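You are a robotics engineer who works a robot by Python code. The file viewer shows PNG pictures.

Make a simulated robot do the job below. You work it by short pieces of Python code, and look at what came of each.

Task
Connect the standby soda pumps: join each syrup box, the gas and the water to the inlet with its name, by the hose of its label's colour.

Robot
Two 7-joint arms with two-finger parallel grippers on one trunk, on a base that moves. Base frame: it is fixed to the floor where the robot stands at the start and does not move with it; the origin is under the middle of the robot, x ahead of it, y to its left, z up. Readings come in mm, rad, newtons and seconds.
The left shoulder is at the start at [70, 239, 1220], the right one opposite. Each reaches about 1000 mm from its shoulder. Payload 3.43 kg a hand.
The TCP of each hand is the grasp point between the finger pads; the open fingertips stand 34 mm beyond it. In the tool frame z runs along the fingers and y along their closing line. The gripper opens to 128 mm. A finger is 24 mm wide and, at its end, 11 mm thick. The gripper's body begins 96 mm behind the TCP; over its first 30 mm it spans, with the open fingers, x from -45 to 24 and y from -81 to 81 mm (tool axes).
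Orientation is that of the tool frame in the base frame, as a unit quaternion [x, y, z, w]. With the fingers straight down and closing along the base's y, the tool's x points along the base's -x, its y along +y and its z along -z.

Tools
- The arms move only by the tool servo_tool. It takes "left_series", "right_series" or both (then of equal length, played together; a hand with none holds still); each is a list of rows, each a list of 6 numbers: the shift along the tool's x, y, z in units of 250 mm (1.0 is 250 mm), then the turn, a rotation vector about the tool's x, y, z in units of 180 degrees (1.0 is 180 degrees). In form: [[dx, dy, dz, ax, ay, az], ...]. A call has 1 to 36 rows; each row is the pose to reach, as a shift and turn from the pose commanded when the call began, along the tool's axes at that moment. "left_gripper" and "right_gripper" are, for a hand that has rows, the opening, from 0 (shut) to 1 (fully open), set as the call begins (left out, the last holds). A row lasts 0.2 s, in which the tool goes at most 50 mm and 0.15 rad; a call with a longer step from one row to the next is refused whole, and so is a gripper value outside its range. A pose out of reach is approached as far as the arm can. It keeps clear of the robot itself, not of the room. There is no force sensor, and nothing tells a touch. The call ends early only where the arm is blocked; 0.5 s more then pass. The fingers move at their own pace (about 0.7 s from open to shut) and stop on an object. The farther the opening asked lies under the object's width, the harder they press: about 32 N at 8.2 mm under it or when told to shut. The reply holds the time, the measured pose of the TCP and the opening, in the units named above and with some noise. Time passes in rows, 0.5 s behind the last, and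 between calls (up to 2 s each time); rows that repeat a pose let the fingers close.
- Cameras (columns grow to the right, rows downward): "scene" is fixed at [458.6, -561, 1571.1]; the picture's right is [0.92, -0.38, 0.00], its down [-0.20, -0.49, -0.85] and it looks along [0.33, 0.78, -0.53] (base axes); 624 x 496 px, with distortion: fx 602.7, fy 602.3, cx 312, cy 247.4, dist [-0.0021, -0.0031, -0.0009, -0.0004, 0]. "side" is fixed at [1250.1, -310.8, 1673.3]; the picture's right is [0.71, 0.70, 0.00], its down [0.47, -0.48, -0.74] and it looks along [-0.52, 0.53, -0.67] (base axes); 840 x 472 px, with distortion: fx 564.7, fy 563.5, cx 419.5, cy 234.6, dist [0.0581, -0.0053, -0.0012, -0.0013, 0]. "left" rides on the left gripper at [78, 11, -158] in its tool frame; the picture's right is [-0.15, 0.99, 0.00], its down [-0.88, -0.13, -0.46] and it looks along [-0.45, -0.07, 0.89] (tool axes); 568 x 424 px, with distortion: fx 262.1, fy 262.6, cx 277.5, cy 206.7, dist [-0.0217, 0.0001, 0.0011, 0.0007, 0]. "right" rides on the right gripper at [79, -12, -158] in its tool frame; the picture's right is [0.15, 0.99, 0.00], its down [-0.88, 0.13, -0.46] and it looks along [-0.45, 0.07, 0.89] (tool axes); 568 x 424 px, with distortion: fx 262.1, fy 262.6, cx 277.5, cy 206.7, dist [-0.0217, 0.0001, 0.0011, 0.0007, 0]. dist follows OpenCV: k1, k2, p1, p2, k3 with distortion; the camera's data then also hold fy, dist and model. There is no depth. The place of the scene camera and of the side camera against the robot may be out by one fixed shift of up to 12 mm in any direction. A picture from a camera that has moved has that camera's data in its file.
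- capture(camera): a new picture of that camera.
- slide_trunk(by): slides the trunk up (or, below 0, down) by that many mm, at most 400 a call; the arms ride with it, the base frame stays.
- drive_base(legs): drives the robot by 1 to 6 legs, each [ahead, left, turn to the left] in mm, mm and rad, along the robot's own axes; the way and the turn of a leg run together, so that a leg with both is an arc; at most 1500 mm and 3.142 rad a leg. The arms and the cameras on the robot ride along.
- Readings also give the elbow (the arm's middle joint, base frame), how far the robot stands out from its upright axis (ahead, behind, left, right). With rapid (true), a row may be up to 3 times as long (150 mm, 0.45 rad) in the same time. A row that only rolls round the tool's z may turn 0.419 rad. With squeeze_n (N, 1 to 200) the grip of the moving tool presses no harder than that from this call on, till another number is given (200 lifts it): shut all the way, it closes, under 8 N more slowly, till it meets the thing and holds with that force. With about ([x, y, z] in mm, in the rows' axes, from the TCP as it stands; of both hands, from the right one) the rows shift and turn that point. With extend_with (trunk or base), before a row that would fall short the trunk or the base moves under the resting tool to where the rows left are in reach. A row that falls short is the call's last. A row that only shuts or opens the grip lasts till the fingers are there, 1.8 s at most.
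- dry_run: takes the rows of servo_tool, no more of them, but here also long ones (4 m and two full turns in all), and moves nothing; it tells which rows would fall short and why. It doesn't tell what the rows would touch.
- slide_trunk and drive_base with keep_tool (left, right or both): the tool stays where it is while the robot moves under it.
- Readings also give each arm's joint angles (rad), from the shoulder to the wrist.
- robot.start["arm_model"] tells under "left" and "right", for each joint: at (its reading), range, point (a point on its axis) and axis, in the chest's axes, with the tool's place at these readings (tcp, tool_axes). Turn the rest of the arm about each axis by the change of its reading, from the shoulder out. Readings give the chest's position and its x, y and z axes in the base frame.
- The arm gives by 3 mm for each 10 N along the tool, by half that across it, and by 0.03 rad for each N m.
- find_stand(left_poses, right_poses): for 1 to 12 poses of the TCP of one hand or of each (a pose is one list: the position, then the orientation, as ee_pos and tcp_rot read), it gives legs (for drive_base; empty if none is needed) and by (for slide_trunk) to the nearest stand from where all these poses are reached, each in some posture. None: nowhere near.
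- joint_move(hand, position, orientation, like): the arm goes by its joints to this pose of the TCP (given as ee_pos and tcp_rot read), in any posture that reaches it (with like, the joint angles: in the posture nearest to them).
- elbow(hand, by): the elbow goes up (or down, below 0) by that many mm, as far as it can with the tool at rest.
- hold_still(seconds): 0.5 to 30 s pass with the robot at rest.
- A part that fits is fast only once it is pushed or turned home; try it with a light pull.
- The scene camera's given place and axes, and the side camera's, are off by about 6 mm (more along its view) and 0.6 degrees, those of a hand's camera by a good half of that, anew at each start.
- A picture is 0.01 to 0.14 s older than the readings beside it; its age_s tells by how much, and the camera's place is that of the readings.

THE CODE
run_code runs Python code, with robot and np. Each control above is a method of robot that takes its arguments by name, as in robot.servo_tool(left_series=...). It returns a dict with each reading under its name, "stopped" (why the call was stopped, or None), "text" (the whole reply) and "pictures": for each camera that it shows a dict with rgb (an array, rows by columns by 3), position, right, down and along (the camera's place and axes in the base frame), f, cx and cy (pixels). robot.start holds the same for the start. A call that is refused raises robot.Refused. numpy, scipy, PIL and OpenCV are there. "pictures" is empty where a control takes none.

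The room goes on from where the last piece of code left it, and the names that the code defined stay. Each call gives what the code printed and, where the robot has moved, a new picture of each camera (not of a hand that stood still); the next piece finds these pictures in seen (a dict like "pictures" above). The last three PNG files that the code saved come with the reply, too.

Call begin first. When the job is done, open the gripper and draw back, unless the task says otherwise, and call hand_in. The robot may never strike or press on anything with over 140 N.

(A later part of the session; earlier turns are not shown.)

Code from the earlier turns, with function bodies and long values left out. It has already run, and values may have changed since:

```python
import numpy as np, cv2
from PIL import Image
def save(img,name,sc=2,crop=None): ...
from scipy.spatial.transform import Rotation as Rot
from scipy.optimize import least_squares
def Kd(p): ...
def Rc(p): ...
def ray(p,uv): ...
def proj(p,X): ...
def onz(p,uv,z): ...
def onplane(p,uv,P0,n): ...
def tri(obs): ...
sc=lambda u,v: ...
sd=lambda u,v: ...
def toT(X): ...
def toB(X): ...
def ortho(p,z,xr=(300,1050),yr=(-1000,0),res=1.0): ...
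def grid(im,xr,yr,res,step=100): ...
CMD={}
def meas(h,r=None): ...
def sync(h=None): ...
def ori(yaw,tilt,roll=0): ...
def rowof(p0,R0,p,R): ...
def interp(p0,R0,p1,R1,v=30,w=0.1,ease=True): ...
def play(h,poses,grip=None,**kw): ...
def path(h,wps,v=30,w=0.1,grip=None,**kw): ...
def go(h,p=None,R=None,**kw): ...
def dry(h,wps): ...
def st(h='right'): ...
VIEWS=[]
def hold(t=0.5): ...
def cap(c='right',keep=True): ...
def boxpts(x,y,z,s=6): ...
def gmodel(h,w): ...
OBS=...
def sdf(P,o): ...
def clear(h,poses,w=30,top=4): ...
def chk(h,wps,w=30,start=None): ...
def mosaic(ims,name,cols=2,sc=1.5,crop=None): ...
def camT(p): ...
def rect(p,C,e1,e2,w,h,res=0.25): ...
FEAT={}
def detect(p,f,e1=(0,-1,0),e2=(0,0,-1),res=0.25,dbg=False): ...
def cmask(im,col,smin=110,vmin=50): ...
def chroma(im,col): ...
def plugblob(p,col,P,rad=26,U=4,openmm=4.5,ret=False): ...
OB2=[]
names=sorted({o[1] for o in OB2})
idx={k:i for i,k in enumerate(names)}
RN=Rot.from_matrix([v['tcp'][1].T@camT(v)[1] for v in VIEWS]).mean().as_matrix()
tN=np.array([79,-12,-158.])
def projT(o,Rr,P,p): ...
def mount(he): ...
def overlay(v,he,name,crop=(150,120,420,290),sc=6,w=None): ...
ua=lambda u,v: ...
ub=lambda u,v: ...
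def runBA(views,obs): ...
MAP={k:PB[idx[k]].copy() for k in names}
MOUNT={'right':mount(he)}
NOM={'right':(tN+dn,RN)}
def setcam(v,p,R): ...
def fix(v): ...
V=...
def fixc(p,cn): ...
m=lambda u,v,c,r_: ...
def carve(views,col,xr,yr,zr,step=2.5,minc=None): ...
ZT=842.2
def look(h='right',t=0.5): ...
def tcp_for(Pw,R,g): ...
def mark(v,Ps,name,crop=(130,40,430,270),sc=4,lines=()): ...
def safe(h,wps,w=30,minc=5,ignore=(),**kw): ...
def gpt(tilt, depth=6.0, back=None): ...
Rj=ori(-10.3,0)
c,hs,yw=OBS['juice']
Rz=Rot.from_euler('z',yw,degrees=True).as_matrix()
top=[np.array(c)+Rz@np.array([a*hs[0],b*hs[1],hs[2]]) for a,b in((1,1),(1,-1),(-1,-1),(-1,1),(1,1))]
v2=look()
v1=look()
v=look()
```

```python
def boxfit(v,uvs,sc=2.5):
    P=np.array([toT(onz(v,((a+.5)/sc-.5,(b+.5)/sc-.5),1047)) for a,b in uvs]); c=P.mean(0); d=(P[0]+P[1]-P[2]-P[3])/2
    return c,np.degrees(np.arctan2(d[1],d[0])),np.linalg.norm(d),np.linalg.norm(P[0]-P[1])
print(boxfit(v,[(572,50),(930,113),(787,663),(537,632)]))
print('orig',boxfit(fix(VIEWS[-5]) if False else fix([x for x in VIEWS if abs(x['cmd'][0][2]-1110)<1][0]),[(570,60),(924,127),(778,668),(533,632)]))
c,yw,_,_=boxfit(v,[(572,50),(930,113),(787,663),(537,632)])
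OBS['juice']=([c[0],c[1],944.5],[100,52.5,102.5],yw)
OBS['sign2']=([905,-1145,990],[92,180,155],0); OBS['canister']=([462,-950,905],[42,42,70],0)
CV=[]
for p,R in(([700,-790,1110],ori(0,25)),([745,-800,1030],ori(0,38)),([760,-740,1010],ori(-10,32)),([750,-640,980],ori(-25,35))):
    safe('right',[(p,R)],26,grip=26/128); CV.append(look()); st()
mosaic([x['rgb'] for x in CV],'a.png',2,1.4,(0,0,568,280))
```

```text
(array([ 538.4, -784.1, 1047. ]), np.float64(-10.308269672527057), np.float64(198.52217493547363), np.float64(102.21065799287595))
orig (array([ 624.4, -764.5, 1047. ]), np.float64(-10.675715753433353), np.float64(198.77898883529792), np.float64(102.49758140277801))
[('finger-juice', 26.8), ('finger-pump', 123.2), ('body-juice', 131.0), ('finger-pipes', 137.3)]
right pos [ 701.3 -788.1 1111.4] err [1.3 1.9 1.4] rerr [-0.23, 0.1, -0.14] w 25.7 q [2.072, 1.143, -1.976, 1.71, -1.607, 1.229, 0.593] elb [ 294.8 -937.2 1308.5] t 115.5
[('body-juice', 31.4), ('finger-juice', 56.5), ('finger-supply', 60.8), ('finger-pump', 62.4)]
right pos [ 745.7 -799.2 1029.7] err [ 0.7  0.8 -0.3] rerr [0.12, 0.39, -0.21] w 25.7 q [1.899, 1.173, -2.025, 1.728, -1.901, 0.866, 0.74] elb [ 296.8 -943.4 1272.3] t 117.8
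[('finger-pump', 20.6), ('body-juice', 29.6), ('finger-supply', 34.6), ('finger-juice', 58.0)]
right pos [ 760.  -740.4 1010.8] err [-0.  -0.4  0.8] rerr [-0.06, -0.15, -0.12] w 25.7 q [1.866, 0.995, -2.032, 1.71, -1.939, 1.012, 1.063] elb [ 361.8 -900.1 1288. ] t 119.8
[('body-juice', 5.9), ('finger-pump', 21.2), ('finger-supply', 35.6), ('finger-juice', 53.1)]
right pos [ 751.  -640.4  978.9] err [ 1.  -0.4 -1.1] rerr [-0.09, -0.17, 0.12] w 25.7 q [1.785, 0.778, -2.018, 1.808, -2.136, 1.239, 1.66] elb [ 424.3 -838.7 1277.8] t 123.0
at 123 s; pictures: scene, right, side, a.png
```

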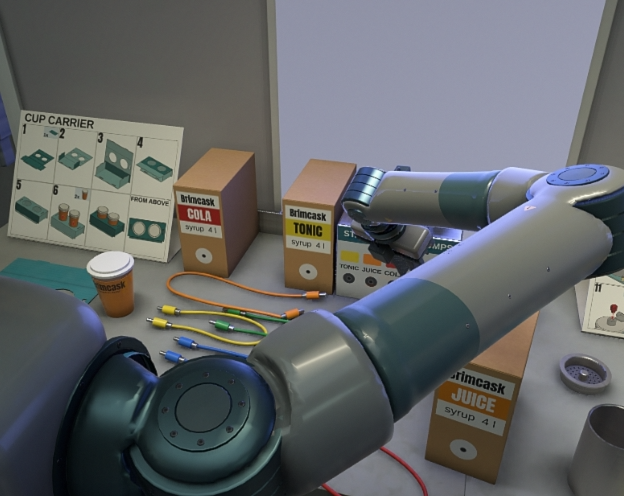

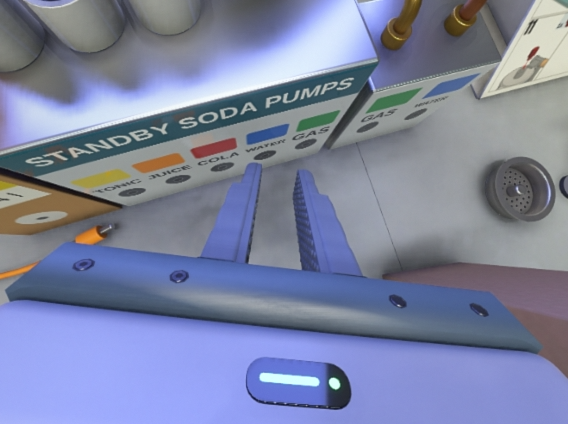

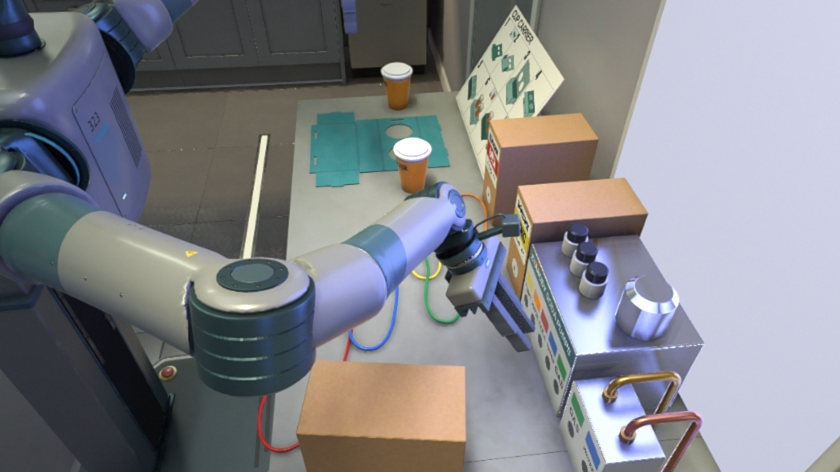

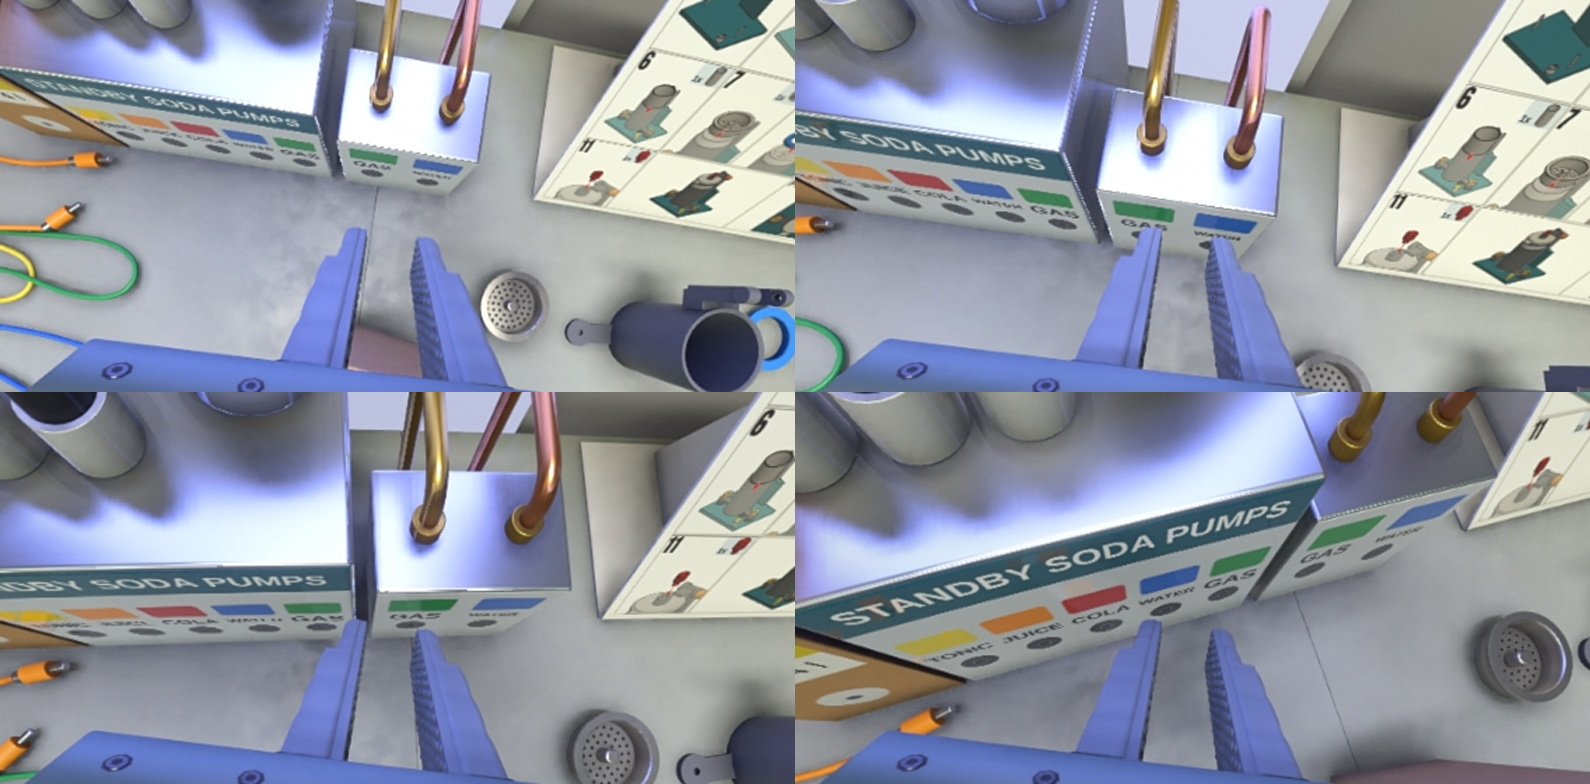

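```python
for k in FEAT: FEAT[k]['P']=MAP[k].copy()
n0=len(VIEWS)-4
views=VIEWS[:15]+VIEWS[n0:]
obs=[o for o in OB2 if o[1] not in FEAT]
for i,vv in enumerate(V+CV):
    for k,f in FEAT.items():
        if i==8 or (k=='oW' and i==0): continue
        d=detect(vv,f)
        if d is not None and np.linalg.norm(d[1]-f['P'])<5: obs.append((i,k,d[0],0.25 if k[0]!='L' else 0.5))
print(len(obs),[(o[0],o[1]) for o in obs if o[0]>=15])
Pin=np.array([MAP[k] for k in names])
he,dv,PB,dn=runBA(views,obs)
for k in names:
    if k in FEAT: print(k,PB[idx[k]],PB[idx[k]]-MAP[k])
MAP={k:PB[idx[k]].copy() for k in names}
MOUNT['right']=mount(he); NOM['right']=(tN+dn,RN)
for k in FEAT: FEAT[k]['P']=MAP[k].copy()
safe('right',[([700,-560,1020],ori(10,30)),([655,-400,950],ori(80,25)),([650,-345,915],ori(93,22))],30,grip=30/128)
v=look(); st(); save(v['rgb'],'a.png',4,(130,40,430,270))
```

```text
247 [(15, 'tonic'), (15, 'iT'), (15, 'iJ'), (15, 'iC'), (15, 'iW'), (15, 'iG'), (15, 'oG'), (15, 'oW'), (15, 'LiT'), (15, 'LiJ'), (15, 'LiC'), (15, 'LiW'), (15, 'LiG'), (15, 'LoG'), (15, 'LoW'), (16, 'iT'), (16, 'iJ'), (16, 'iC'), (16, 'iW'), (16, 'iG'), (16, 'LiJ'), (16, 'LiC'), (16, 'LiW'), (16, 'LiG'), (16, 'LoG'), (16, 'LoW'), (17, 'iT'), (17, 'iJ'), (17, 'iC'), (17, 'iW'), (17, 'iG'), (17, 'oG'), (17, 'oW'), (17, 'LiJ'), (17, 'LiC'), (17, 'LiW'), (17, 'LiG'), (17, 'LoG'), (17, 'LoW'), (18, 'tonic'), (18, 'iT'), (18, 'iJ'), (18, 'iC'), (18, 'iW'), (18, 'iG'), (18, 'oG'), (18, 'oW'), (18, 'LiT'), (18, 'LiJ'), (18, 'LiC'), (18, 'LiW'), (18, 'LiG'), (18, 'LoG'), (18, 'LoW')]
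cost 112.42302456585703 745 he [-7.33, 1.38, 2.25, 0.08, 0.48, -0.11] sd [0.37, 0.26, 0.61, 0.05, 0.05, 0.04] [-0.3  0.2 -0.1] [ 1.2 -0.4 -0.5 -0.7 -1.2 -0.2  0.7 -0.4  0.   0.4 -0.7 -0.8 -0.9 -1.1]
Lcola [ 813.3 -203.1  985.2] [-0.2 -0.   0.1]
LiC [ 812.7 -608.7  939.4] [-0.   0.1  0. ]
LiG [ 812.  -698.9  939.6] [-0.3  0.5  0.5]
LiJ [ 812.9 -563.6  939.3] [-0.4  0.3  0.5]
LiT [ 813.2 -518.5  939.3] [-0.4  0.2  0.5]
LiW [ 812.4 -653.9  939.4] [-0.1  0.2  0.2]
LoG [ 811.7 -771.2  941.4] [-0.2  0.3  0.2]
LoW [ 811.4 -831.   941.2] [-0.7  1.6  1.2]
Ltonic [ 813.6 -433.4  986.8] [-0.1  0.1  0.2]
cola [ 812.1 -203.7  888. ] [-0.1 -0.   0.1]
iC [ 812.7 -608.6  887.2] [-0.1  0.2  0.3]
iG [ 812.1 -698.8  887.3] [-0.1  0.3  0.3]
iJ [ 813.  -563.5  887.2] [-0.1  0.2  0.3]
iT [ 813.2 -518.2  887.4] [-0.2  0.2  0.4]
iW [ 812.5 -653.8  887.1] [-0.1  0.2  0.3]
oG [ 811.7 -771.   887.3] [-0.2  0.4  0.4]
oW [ 811.4 -831.   887.4] [-0.6  1.5  1.3]
tonic [ 813.7 -433.4  887.6] [-0.1  0.1  0.2]
[('finger-pump', 32.4), ('finger-table', 36.8), ('body-juice', 68.4), ('body-tonic', 78.0)]
right pos [ 649.7 -344.4  915.5] err [-0.3  0.6  0.5] rerr [0.02, -0.03, 0.09] w 30.3 q [1.634, 0.463, -1.906, 1.635, -1.332, 0.92, -0.538] elb [ 498.5 -715.3 1239. ] t 130.4
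at 130 s; pictures: scene, right, side, a.png
```

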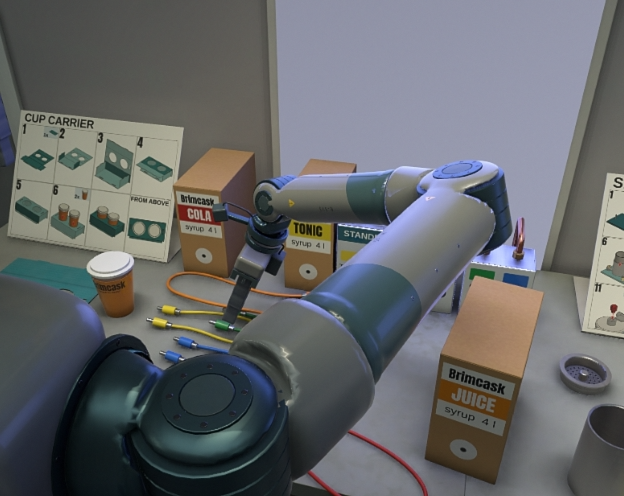

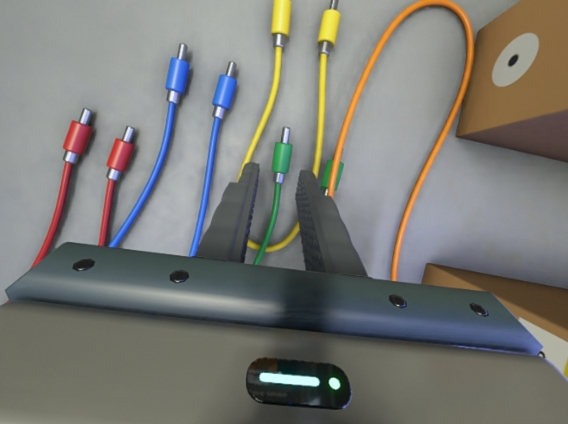

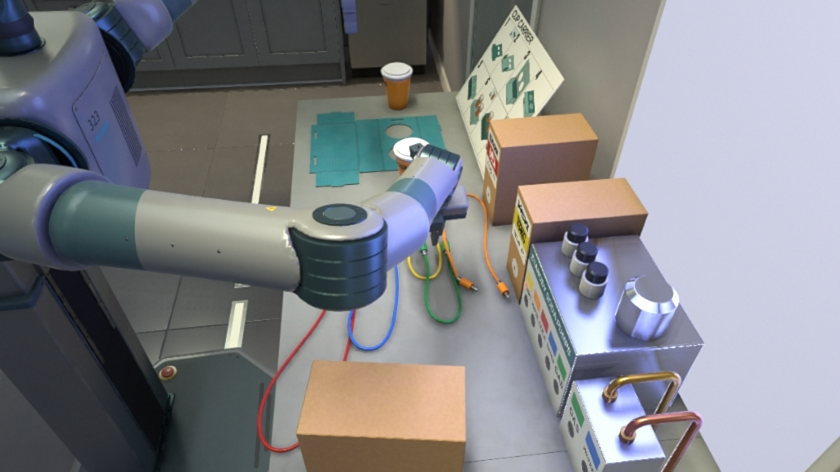

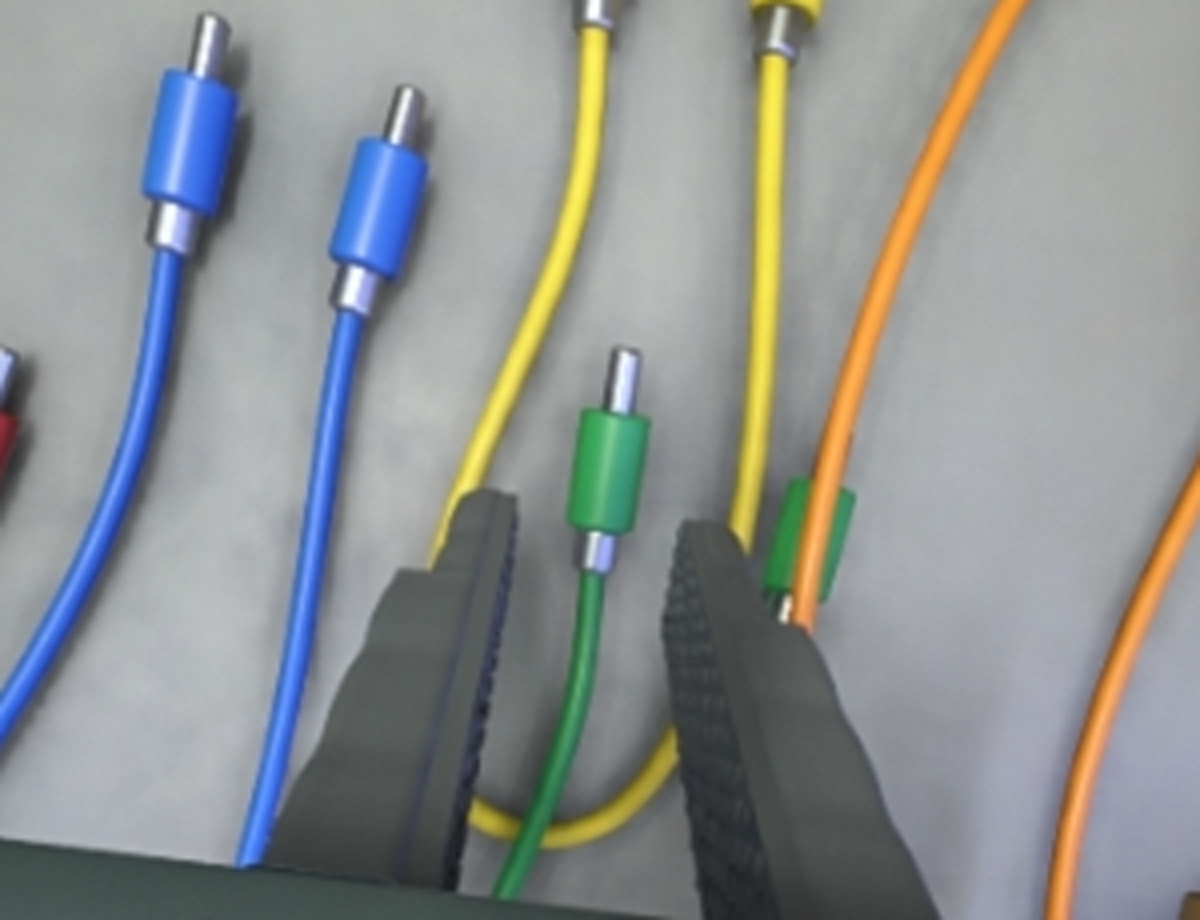

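```python
BL,BR,PLN,PR,FL,FR=26.,7.5,14.3,3.5,10.,4.6
def dirv(yaw,pitch):
    y,p=np.radians([yaw,pitch]); return np.array([np.cos(p)*np.cos(y),np.cos(p)*np.sin(y),np.sin(p)])
def circ(c,a,r,n=32):
    e1=np.cross(a,[0.1,0.2,1.]); e1/=np.linalg.norm(e1); e2=np.cross(a,e1); t=np.linspace(0,2*np.pi,n,endpoint=False)
    return c+r*(np.cos(t)[:,None]*e1+np.sin(t)[:,None]*e2)
def hull2(uv): return cv2.convexHull(uv.astype(np.float32),returnPoints=False,clockwise=False).ravel()
def sdpoly(uv,Q):
    H=uv[hull2(uv)]; E=np.roll(H,-1,0)-H; L=np.linalg.norm(E,axis=1); ok=L>1e-6; H,E,L=H[ok],E[ok],L[ok]
    N=np.c_[E[:,1],-E[:,0]]/L[:,None]
    if ((H.mean(0)-H)*N).sum(1).mean()>0: N=-N
    return (Q@N.T-(H*N).sum(1)).max(1)
def parts(c,a):
    return {'body':np.vstack([circ(c+a*BL/2,a,BR),circ(c-a*BL/2,a,BR)]),
            'pin':np.vstack([circ(c+a*BL/2,a,PR),circ(c+a*(BL/2+PLN-1.5),a,PR),circ(c+a*(BL/2+PLN),a,PR-1.3)]),
            'fer':np.vstack([circ(c-a*BL/2,a,FR),circ(c-a*(BL/2+FL),a,FR)])}
def fingerpts(v):
    p,R=v['tool']; w=v['w']; out=[]
    for s_ in(1,-1):
        out.append(np.array([[x,s_*y,z] for x in(-12,12) for y,z in((w/2,34),(w/2+11,34),(w/2,-90),(w/2+25,-90),(w/2+19,0))])@R.T+p)
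    return out
def prepfit(v,col,c,a,inhand=False):
    o,C=camT(v); P=parts(c,a); uv=projT(o,C,P['body'],v); H,W=v['rgb'].shape[:2]
    u0,v0=np.maximum(np.floor(uv.min(0)-5),0).astype(int); u1,v1=np.minimum(np.ceil(uv.max(0)+5),[W-1,H-1]).astype(int)
    Q=np.stack(np.meshgrid(np.arange(u0,u1+1),np.arange(v0,v1+1)),-1).reshape(-1,2)
    sd=sdpoly(uv,Q); ok=sd<4
    for k in('pin','fer'): ok&=sdpoly(projT(o,C,P[k],v),Q)>0.8
    if 'tool' in v:
        for F in fingerpts(v): ok&=sdpoly(projT(o,C,F,v),Q)>1.0
    f=v['rgb'][Q[:,1],Q[:,0]].astype(float); lum=f.mean(1)
    fgs=f[ok&(sd<-1.5)]; fg=np.median(fgs,0); cd=fg-fg.mean(); cd/=np.linalg.norm(cd)
    ch=(f@cd)/(lum+25); 
    bg=np.median(ch[ok&(sd>2)]); fgv=np.median(ch[ok&(sd<-1.0)&(sd>-3.5)])
    al=np.clip((ch-bg)/(fgv-bg),0,1)
    return dict(v=v,o=o,C=C,Q=Q[ok].astype(float),al=al[ok])
def fitres(D,c,a,sg=0.55):
    sd=sdpoly(projT(D['o'],D['C'],parts(c,a)['body'],D['v']),D['Q'])
    return 1/(1+np.exp(np.clip(sd/sg,-30,30)))-D['al']
def drawplug(v,c,a,U=8,rad=36,bright=1.0):
    o,C=camT(v); uv=projT(o,C,c+a*3,v)[0]; s=v['f']/((c-o)@C[:,2]); Rr=int(rad*s); u0,v0=int(uv[0])-Rr,int(uv[1])-Rr
    big=cv2.copyMakeBorder(v['rgb'],200,200,200,200,cv2.BORDER_CONSTANT); U=560/(2*Rr)
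    im=cv2.resize(big[v0+200:v0+200+2*Rr,u0+200:u0+200+2*Rr],(560,560),interpolation=cv2.INTER_CUBIC)
    im=np.clip(im*bright,0,255).astype(np.uint8)
    for k,P in parts(c,a).items():
        q=projT(o,C,P,v); q=(q[hull2(q)]-[u0,v0]+.5)*U-.5
        cv2.polylines(im,[np.round(q*16).astype(np.int32)],True,(255,0,255),1,cv2.LINE_AA,4)
    return im
def fitplug(vs,col,c0,yaw0,pitch0=0,zsd=0.3,psd=1.0,z0=None,show='a.png'):
    x=np.r_[c0,yaw0,pitch0].astype(float); z0=z0 or ZT+BR
    for it in range(4):
        Ds=[prepfit(v,col,x[:3],dirv(*x[3:])) for v in vs]
        f=lambda x:np.concatenate([fitres(D,x[:3],dirv(*x[3:]),1.2 if it==0 else 0.55)/0.4 for D in Ds]+[[(x[2]-z0)/zsd,(x[4]-pitch0)/psd]])
        s_=least_squares(f,x,diff_step=None,x_scale=[1,1,1,2,2],loss='soft_l1'); x=s_.x
    print('plug',x,'rms',(s_.fun[:-2].std()*0.4).round(3))
    if show: mosaic([drawplug(v,x[:3],dirv(*x[3:])) for v in vs],show,min(3,len(vs)),1)
    return x
x=fitplug([v],'green',MAP['g1'],93,show=None)
x=fitplug([v,V[13],V[14],V[12],V[4],V[10]],'green',MAP['g1'],93,zsd=3,psd=10)
```

```text
plug [ 649.8 -310.2  849.7   92.2    0.9] rms 0.101
plug [ 649.7 -311.6  849.9   92.7    2.8] rms 0.145
at 130 s; pictures: a.png
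```

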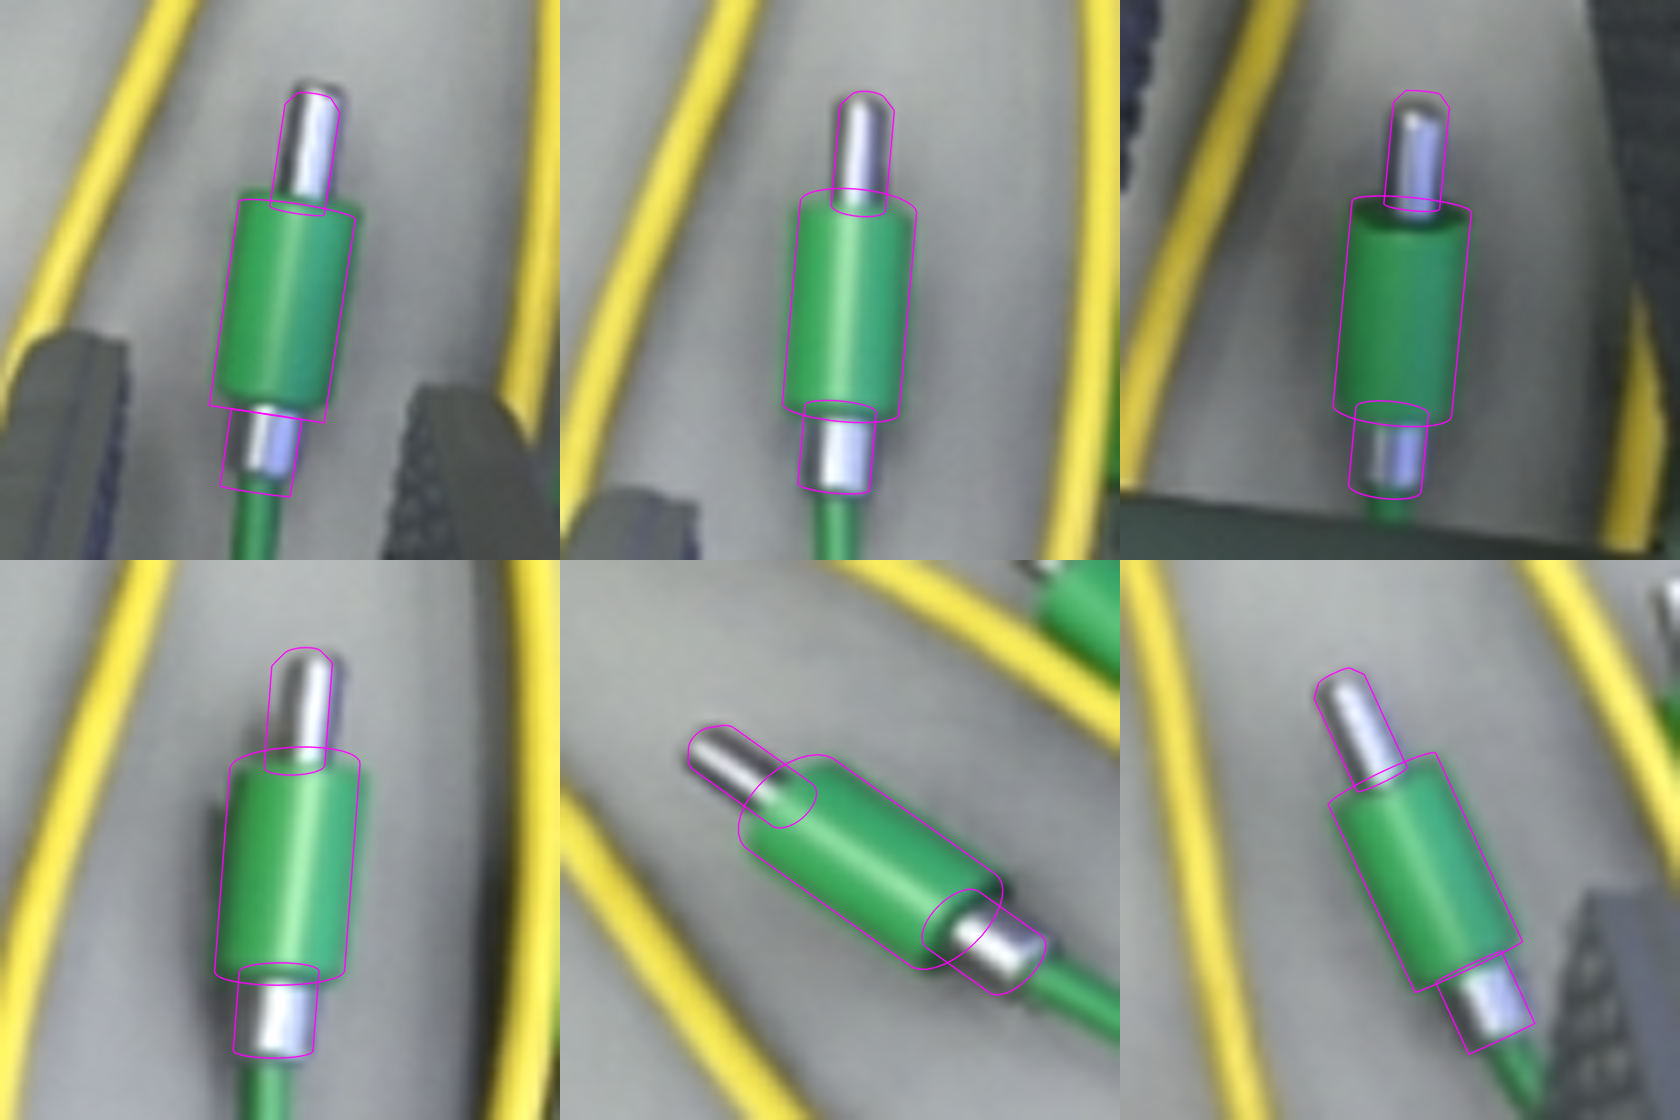

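```python
def descend(x,tilt,h='right',opening=24,depth=6.3,back=None,roll=0):
    g,ax=gpt(tilt,depth,back); R=ori(x[3],tilt,roll); pg=tcp_for(x[:3],R,g)
    safe(h,[(pg+[0,0,16],R)],opening,grip=opening/128,v=15)
    return pg,R
x=np.array([649.8,-310.5,849.7,92.3,0])
pg,R=descend(x,22); v=look(); x=fitplug([v],'green',x[:3],x[3],show=None); e=v['tool'][0]-CMD['right'][0]; print('e',e)
g,ax=gpt(22,6.3); R=ori(x[3],22); pg=tcp_for(x[:3],R,g)-e*[1,1,0.5]
go('right',pg,R,v=5); v1=look(); st(); x1=fitplug([v1],'green',x[:3],x[3],show=None)
def intool(v,x): p,R=v['tool']; return R.T@(x[:3]-p), R.T@dirv(*x[3:])
print(intool(v1,x1),g,ax)
play('right',[CMD['right']]*4,grip=0); v2=look(); st(); x2=fitplug([v2],'green',x[:3],x[3],show=None); print(intool(v2,x2))
mosaic([drawplug(v,x[:3],dirv(*x[3:])),drawplug(v1,x1[:3],dirv(*x1[3:])),drawplug(v2,x2[:3],dirv(*x2[3:]))],'a.png',3,1)
```

```text
[('finger-table', 17.2), ('body-tonic', 78.3), ('body-pump', 105.4), ('body-cola', 112.4)]
plug [ 650.3 -310.6  849.7   92.     0.1] rms 0.083
e [ 0.   1.  -0.3]
right pos [ 652.6 -326.1  879.5] err [ 1.8  0.3 -0.1] rerr [-0.02, 0.27, 0.1] w 24.1 q [1.578, 0.412, -1.922, 1.587, -1.377, 0.878, -0.506] elb [ 508.5 -699.5 1214.5] t 134.4
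plug [ 651.2 -310.   849.8   91.8    0. ] rms 0.096
(array([ 3.3, -0.4, 33.3]), array([0.9, 0. , 0.4])) [ 2.6  0.  33.1] [0.9 0.  0.4]
right pos [ 651.9 -326.1  879.2] err [ 1.1  0.3 -0.4] rerr [-0.13, -0.16, 0.17] w 14.5 q [1.58, 0.414, -1.925, 1.595, -1.388, 0.869, -0.496] elb [ 506.  -698.3 1217.8] t 136.0
plug [ 650.  -310.8  849.7   91.4   -0.1] rms 0.093
(array([ 3.1,  0. , 32.5]), array([0.9, 0. , 0.4]))
at 136 s; pictures: scene, right, side, a.png
```

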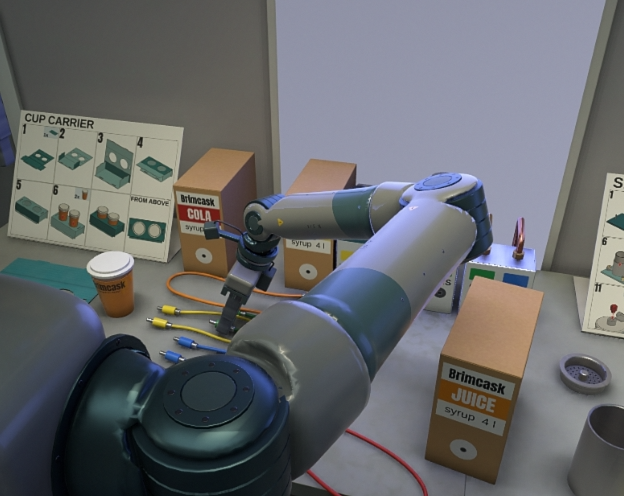

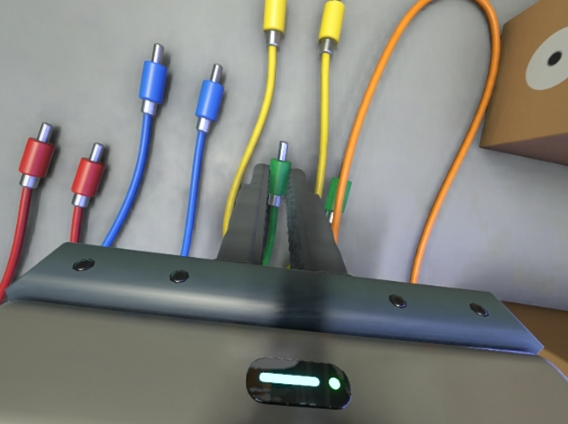

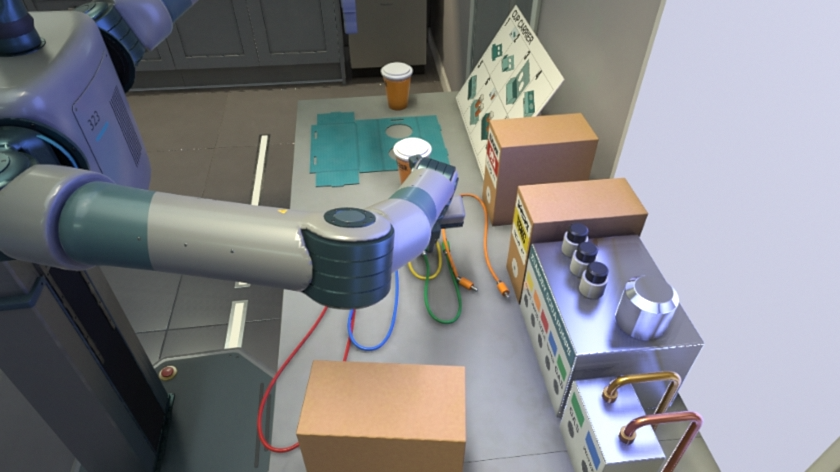

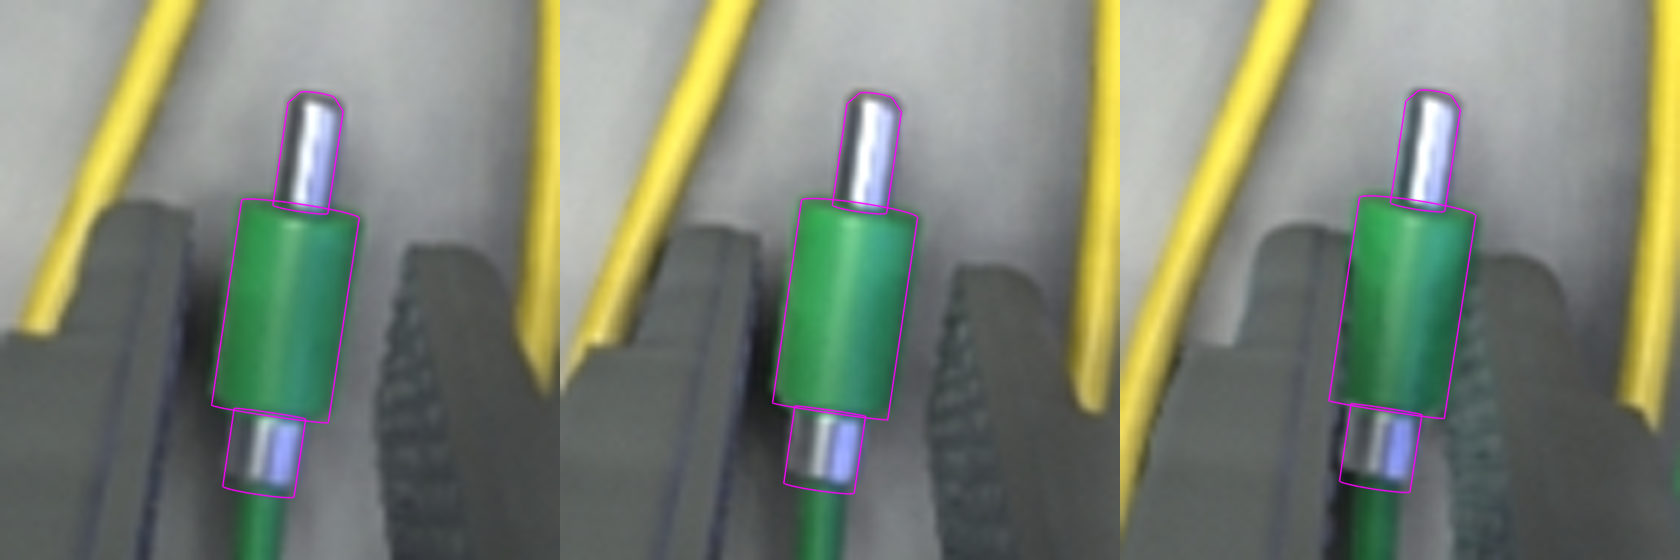

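```python
IH={}
def sethand(c,tilt,h='right'):
    a=np.radians(tilt); IH[h]=dict(c=np.array(c,float),a=np.array([np.cos(a),0,np.sin(a)]),tilt=tilt)
sethand([3.1,0,32.7],22)
def pp(P,yaw,roll=0,h='right',pitch=0):
    R=ori(yaw,IH[h]['tilt']+pitch,roll); return (tcp_for(P,R,IH[h]['c']),R)
def inhand(v,col,h='right',show=None,psd=1.0):
    p,R=v['tool']; c=p+R@IH[h]['c']; a=R@IH[h]['a']; yaw=np.degrees(np.arctan2(a[1],a[0])); pit=np.degrees(np.arcsin(a[2]))
    x=fitplug([v],col,c,yaw,pit,zsd=0.3,psd=psd,z0=c[2],show=None); ct,at=intool(v,x)
    print(' in hand',ct,'d',(ct-IH[h]['c']).round(2).tolist(),'tilt',np.degrees(np.arctan2(at[2],at[0])).round(1),'skew',np.degrees(np.arcsin(at[1])).round(1),'w',v['w'])
    return x,ct,at
safe('right',[pp([648,-315,900],92),pp([650,-400,1020],75)],15,ignore=('finger-table',),v=18); v=look(); st(); x,ct,at=inhand(v,'green')
s1=cap('side',False); c1=cap('scene',False)
safe('right',[pp([665,-600,1010],20)],15,v=18); v2=look(); st(); x2,ct,at=inhand(v2,'green')
mosaic([drawplug(v,x[:3],dirv(*x[3:])),drawplug(v2,x2[:3],dirv(*x2[3:]))],'a.png',2,1)
save(c1['rgb'],'b.png',3,(140,200,400,420))
```

```text
[('finger-table', 13.8), ('body-tonic', 79.2), ('body-pump', 107.9), ('wrist-tonic', 113.1)]
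right pos [ 645.3 -414.2 1049.4] err [-0.8  0.4  0.2] rerr [0.05, -0.07, 0.16] w 14.5 q [1.883, 0.649, -1.883, 1.819, -1.285, 1.016, -0.199] elb [ 451.6 -789.  1320.5] t 140.9
plug [ 649.3 -400.1 1020.3   72.7   -0. ] rms 0.186
 in hand [ 2.9 -0.1 32.7] d [-0.21, -0.1, -0.03] tilt 22.1 skew 2.4 w 14.5
[('body-juice', 73.0), ('finger-juice', 106.1), ('finger-pump', 132.8), ('finger-tonic', 136.0)]
right pos [ 652.1 -604.7 1038.6] err [ 1.3  0.5 -0.6] rerr [0.13, 0.03, 0.17] w 14.5 q [2.042, 0.956, -2.1, 2.007, -1.646, 1.038, 0.735] elb [ 353.4 -896.9 1327.3] t 144.6
plug [ 665.7 -600.2 1009.3   20.5   -0.1] rms 0.169
 in hand [ 2.9  0.3 32.7] d [-0.18, 0.35, -0.01] tilt 22.2 skew -0.4 w 14.5
at 145 s; pictures: scene, right, side, a.png, b.png
```

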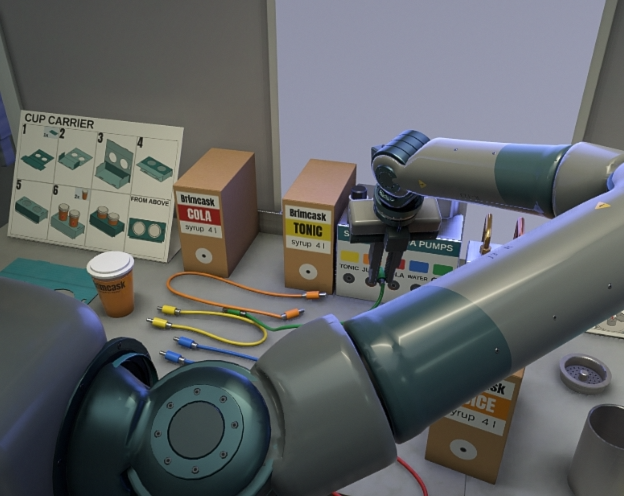

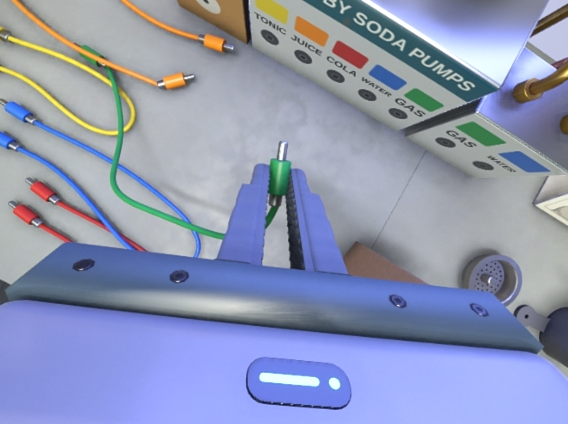

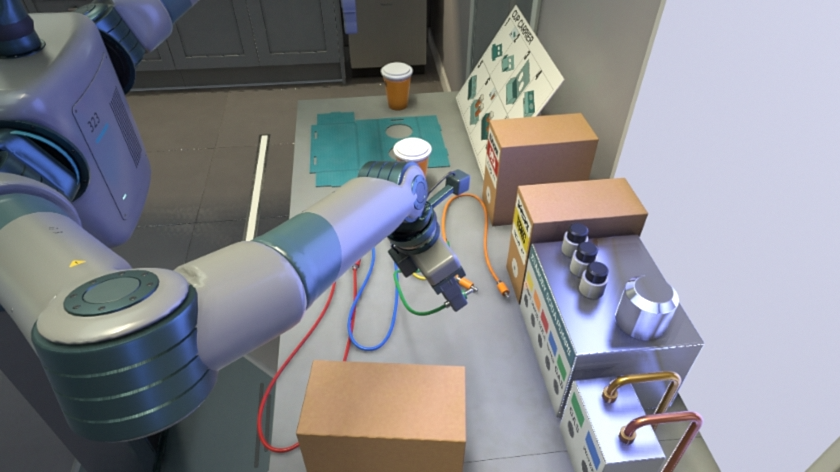

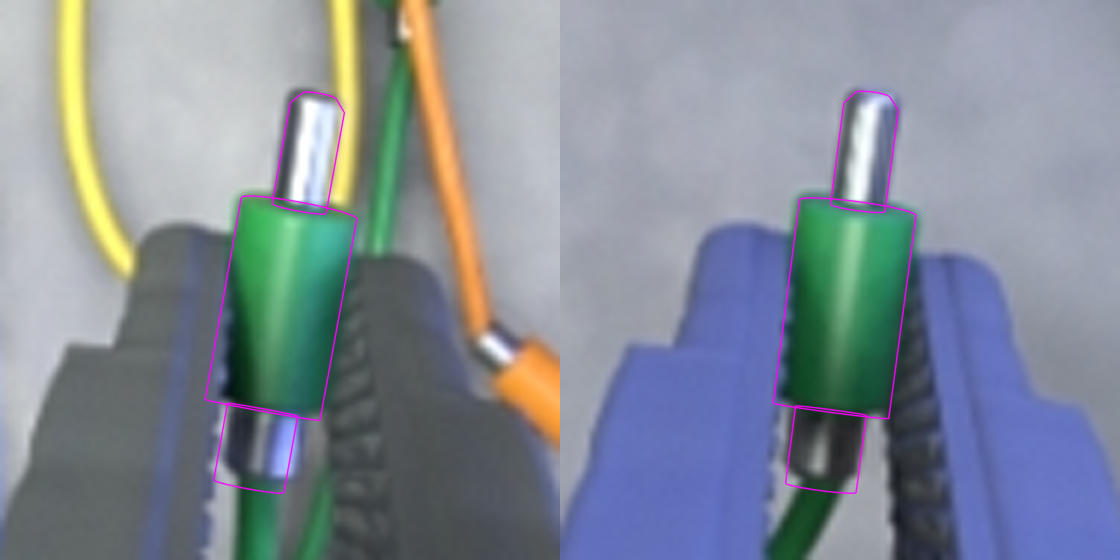

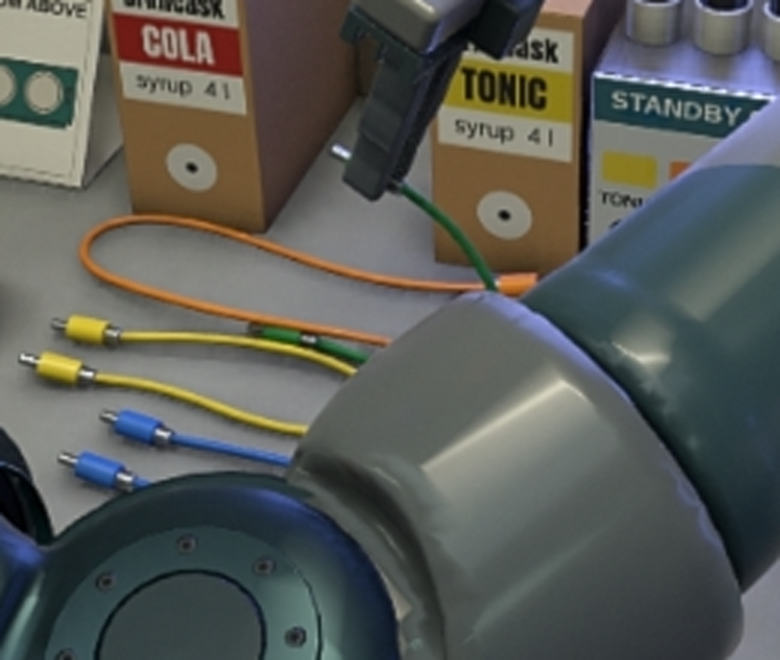

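```python
safe('right',[pp([735,-680,960],0),pp([765,-760,935],-10)],15,v=14); v=look(); st(); x,ct,at=inhand(v,'green')
s1=cap('side',False); save(s1['rgb'],'a.png',3,(340,180,640,472))
```

```text
[('body-juice', 7.0), ('finger-supply', 35.2), ('finger-pump', 39.7), ('finger-juice', 41.7)]
right pos [ 752.1 -758.6  964.4] err [ 2.  -1.2  0.2] rerr [0.14, 0.24, 0.06] w 14.5 q [1.873, 0.942, -2.152, 1.567, -1.695, 0.976, 0.885] elb [ 374.  -890.1 1288.9] t 150.0
plug [ 766.  -761.3  934.9  -12.    -0.4] rms 0.174
 in hand [ 2.9 -0.  32.6] d [-0.24, -0.01, -0.06] tilt 22.1 skew 2.1 w 14.5
at 150 s; pictures: scene, right, side, a.png
```

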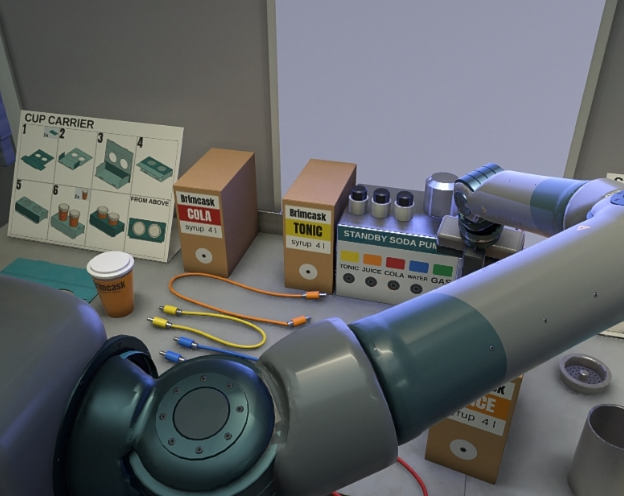

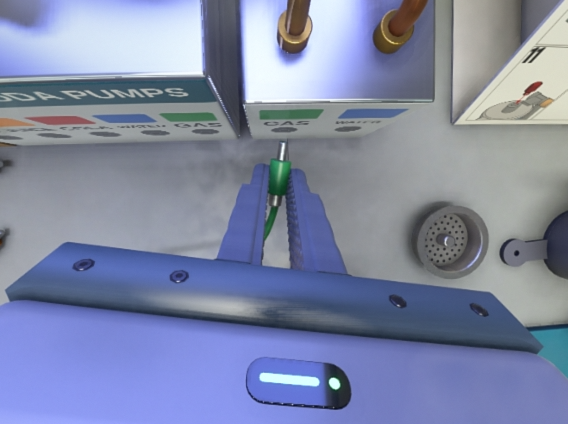

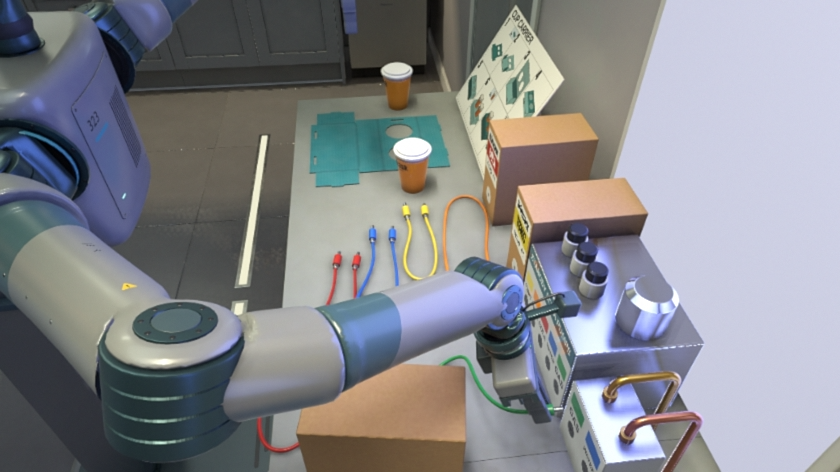

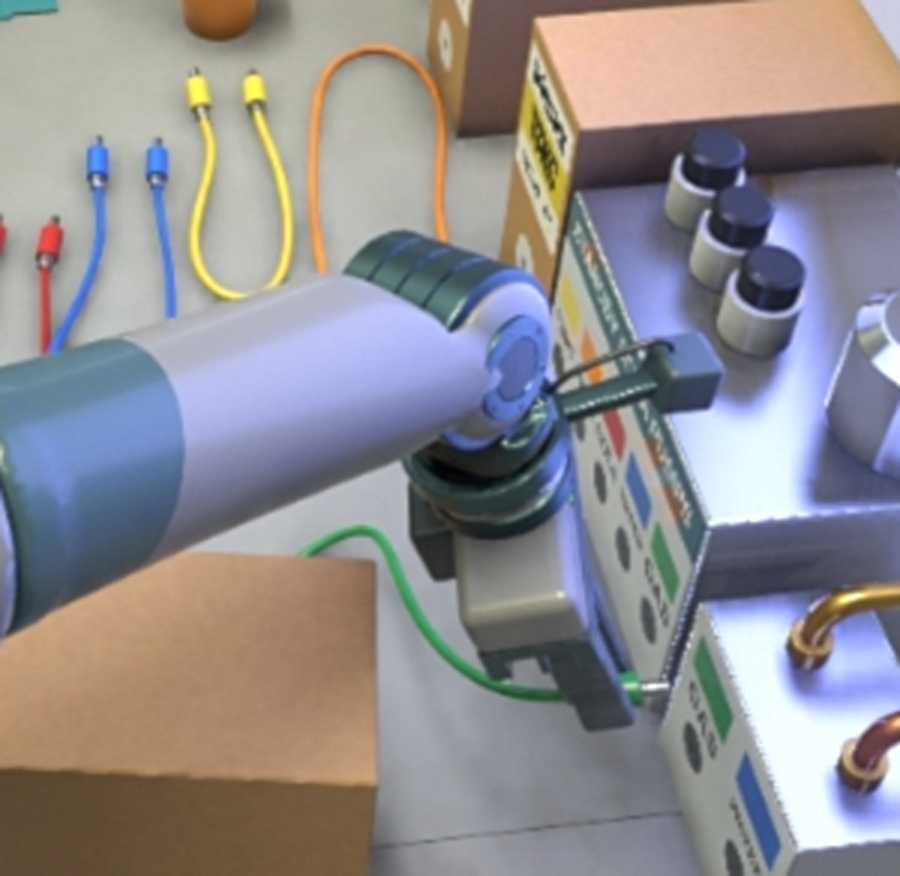

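```python
def loc(v,keys=None,verbose=True):
    p0,R0=v['tool']; t,Rm=MOUNT[v['cam']]; ob=[]
    for k,f in FEAT.items():
        if keys and k not in keys: continue
        if k in USED: continue
        o,C=camT(v)
        if abs(f['P'][1]-o[1])>330 or o[0]>f['P'][0]-12: continue
        try: d=detect(v,f)
        except Exception: d=None
        if d is not None and abs(d[1][1]-f['P'][1])<3 and np.linalg.norm(d[0]-proj(v,toB(f['P'])))<3: ob.append((k,d[0]))
    if not ob: 
        if verbose: print(' loc: none')
        return v
    P=np.array([MAP[k] for k,_ in ob]); U=np.array([u for _,u in ob]); sg=np.array([0.4 if k[0]=='L' else 0.25 for k,_ in ob])[:,None]
    def f(x):
        R=Rot.from_rotvec(np.radians(x[3:])).as_matrix()@R0; p=p0+x[:3]
        return np.r_[((projT(p+R@t,R@Rm,P,v)-U)/sg).ravel(),x[:3]/0.5,x[3:]/0.06]
    s_=least_squares(f,np.zeros(6),loss='soft_l1'); x=s_.x
    if verbose: print(' loc',[k for k,_ in ob],x[:3].round(2).tolist(),x[3:].round(2).tolist(),'rms',(s_.fun[:-6]*np.repeat(sg,2)).std().round(2))
    return setcam(v,p0+x[:3],Rot.from_rotvec(np.radians(x[3:])).as_matrix()@R0)
USED=set()
def tipof(v,h='right'):
    p,R=v['tool']; return p+R@(IH[h]['c']+IH[h]['a']*(BL/2+PLN))
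def showins(v,sock,h='right',U=7,rad=(44,40),bright=1.2,n=np.array([1.,0,0])):
    p,R=v['tool']; c=p+R@IH[h]['c']; a=R@IH[h]['a']; o,C=camT(v); uv=projT(o,C,c+a*12,v)[0]; u0,v0=int(uv[0])-rad[0],int(uv[1])-rad[1]
    im=cv2.resize(v['rgb'][v0:v0+2*rad[1],u0:u0+2*rad[0]],None,fx=U,fy=U,interpolation=cv2.INTER_CUBIC); im=np.clip(im*bright,0,255).astype(np.uint8)
    T=lambda P:np.round(((projT(o,C,P,v)-[u0,v0]+.5)*U-.5)*16).astype(np.int32)
    for k,P in parts(c,a).items():
        q=T(P); cv2.polylines(im,[q[hull2(q/16.)]],True,(255,0,255),1,cv2.LINE_AA,4)
    for r_ in(3.6,12 if sock[0] in'io' else 18.5): cv2.polylines(im,[T(circ(MAP[sock],n,r_))],True,(0,255,255),1,cv2.LINE_AA,4)
    return im
sethand([2.9,0.1,32.7],22)
sock='oG'; S0=MAP[sock]
safe('right',[pp(S0+[-42,0,12],0),pp(S0+[-36,0,0],0)],15,v=10); v=loc(look()); st(); print('tip-sock',tipof(v)-S0); inhand(v,'green')
Image.fromarray(showins(v,sock,U=10)).save('a.png')
```

```text
[('body-juice', 12.8), ('wrist-juice', 15.9), ('finger-supply', 27.3), ('finger-table', 38.3)]
 loc ['iC', 'iW', 'iG', 'oG', 'oW', 'LiW', 'LiG', 'LoG', 'LoW'] [0.29, 0.02, 0.36] [-0.01, -0.0, -0.02] rms 0.11
right pos [ 762.7 -771.   915.9] err [ 1.9 -0.2 -0.6] rerr [0.17, 0.15, 0.0] w 14.5 q [1.765, 0.949, -2.128, 1.475, -1.644, 0.857, 0.614] elb [ 376.5 -888.8 1260.2] t 153.3
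tip-sock [-7.5 -0.6 -0.3]
plug [ 776.8 -771.3  887.1   -3.2   -0.4] rms 0.198
 in hand [ 2.7 -0.2 32.7] d [-0.16, -0.29, -0.0] tilt 22.2 skew 3.2 w 14.5
at 153 s; pictures: scene, right, side, a.png
```

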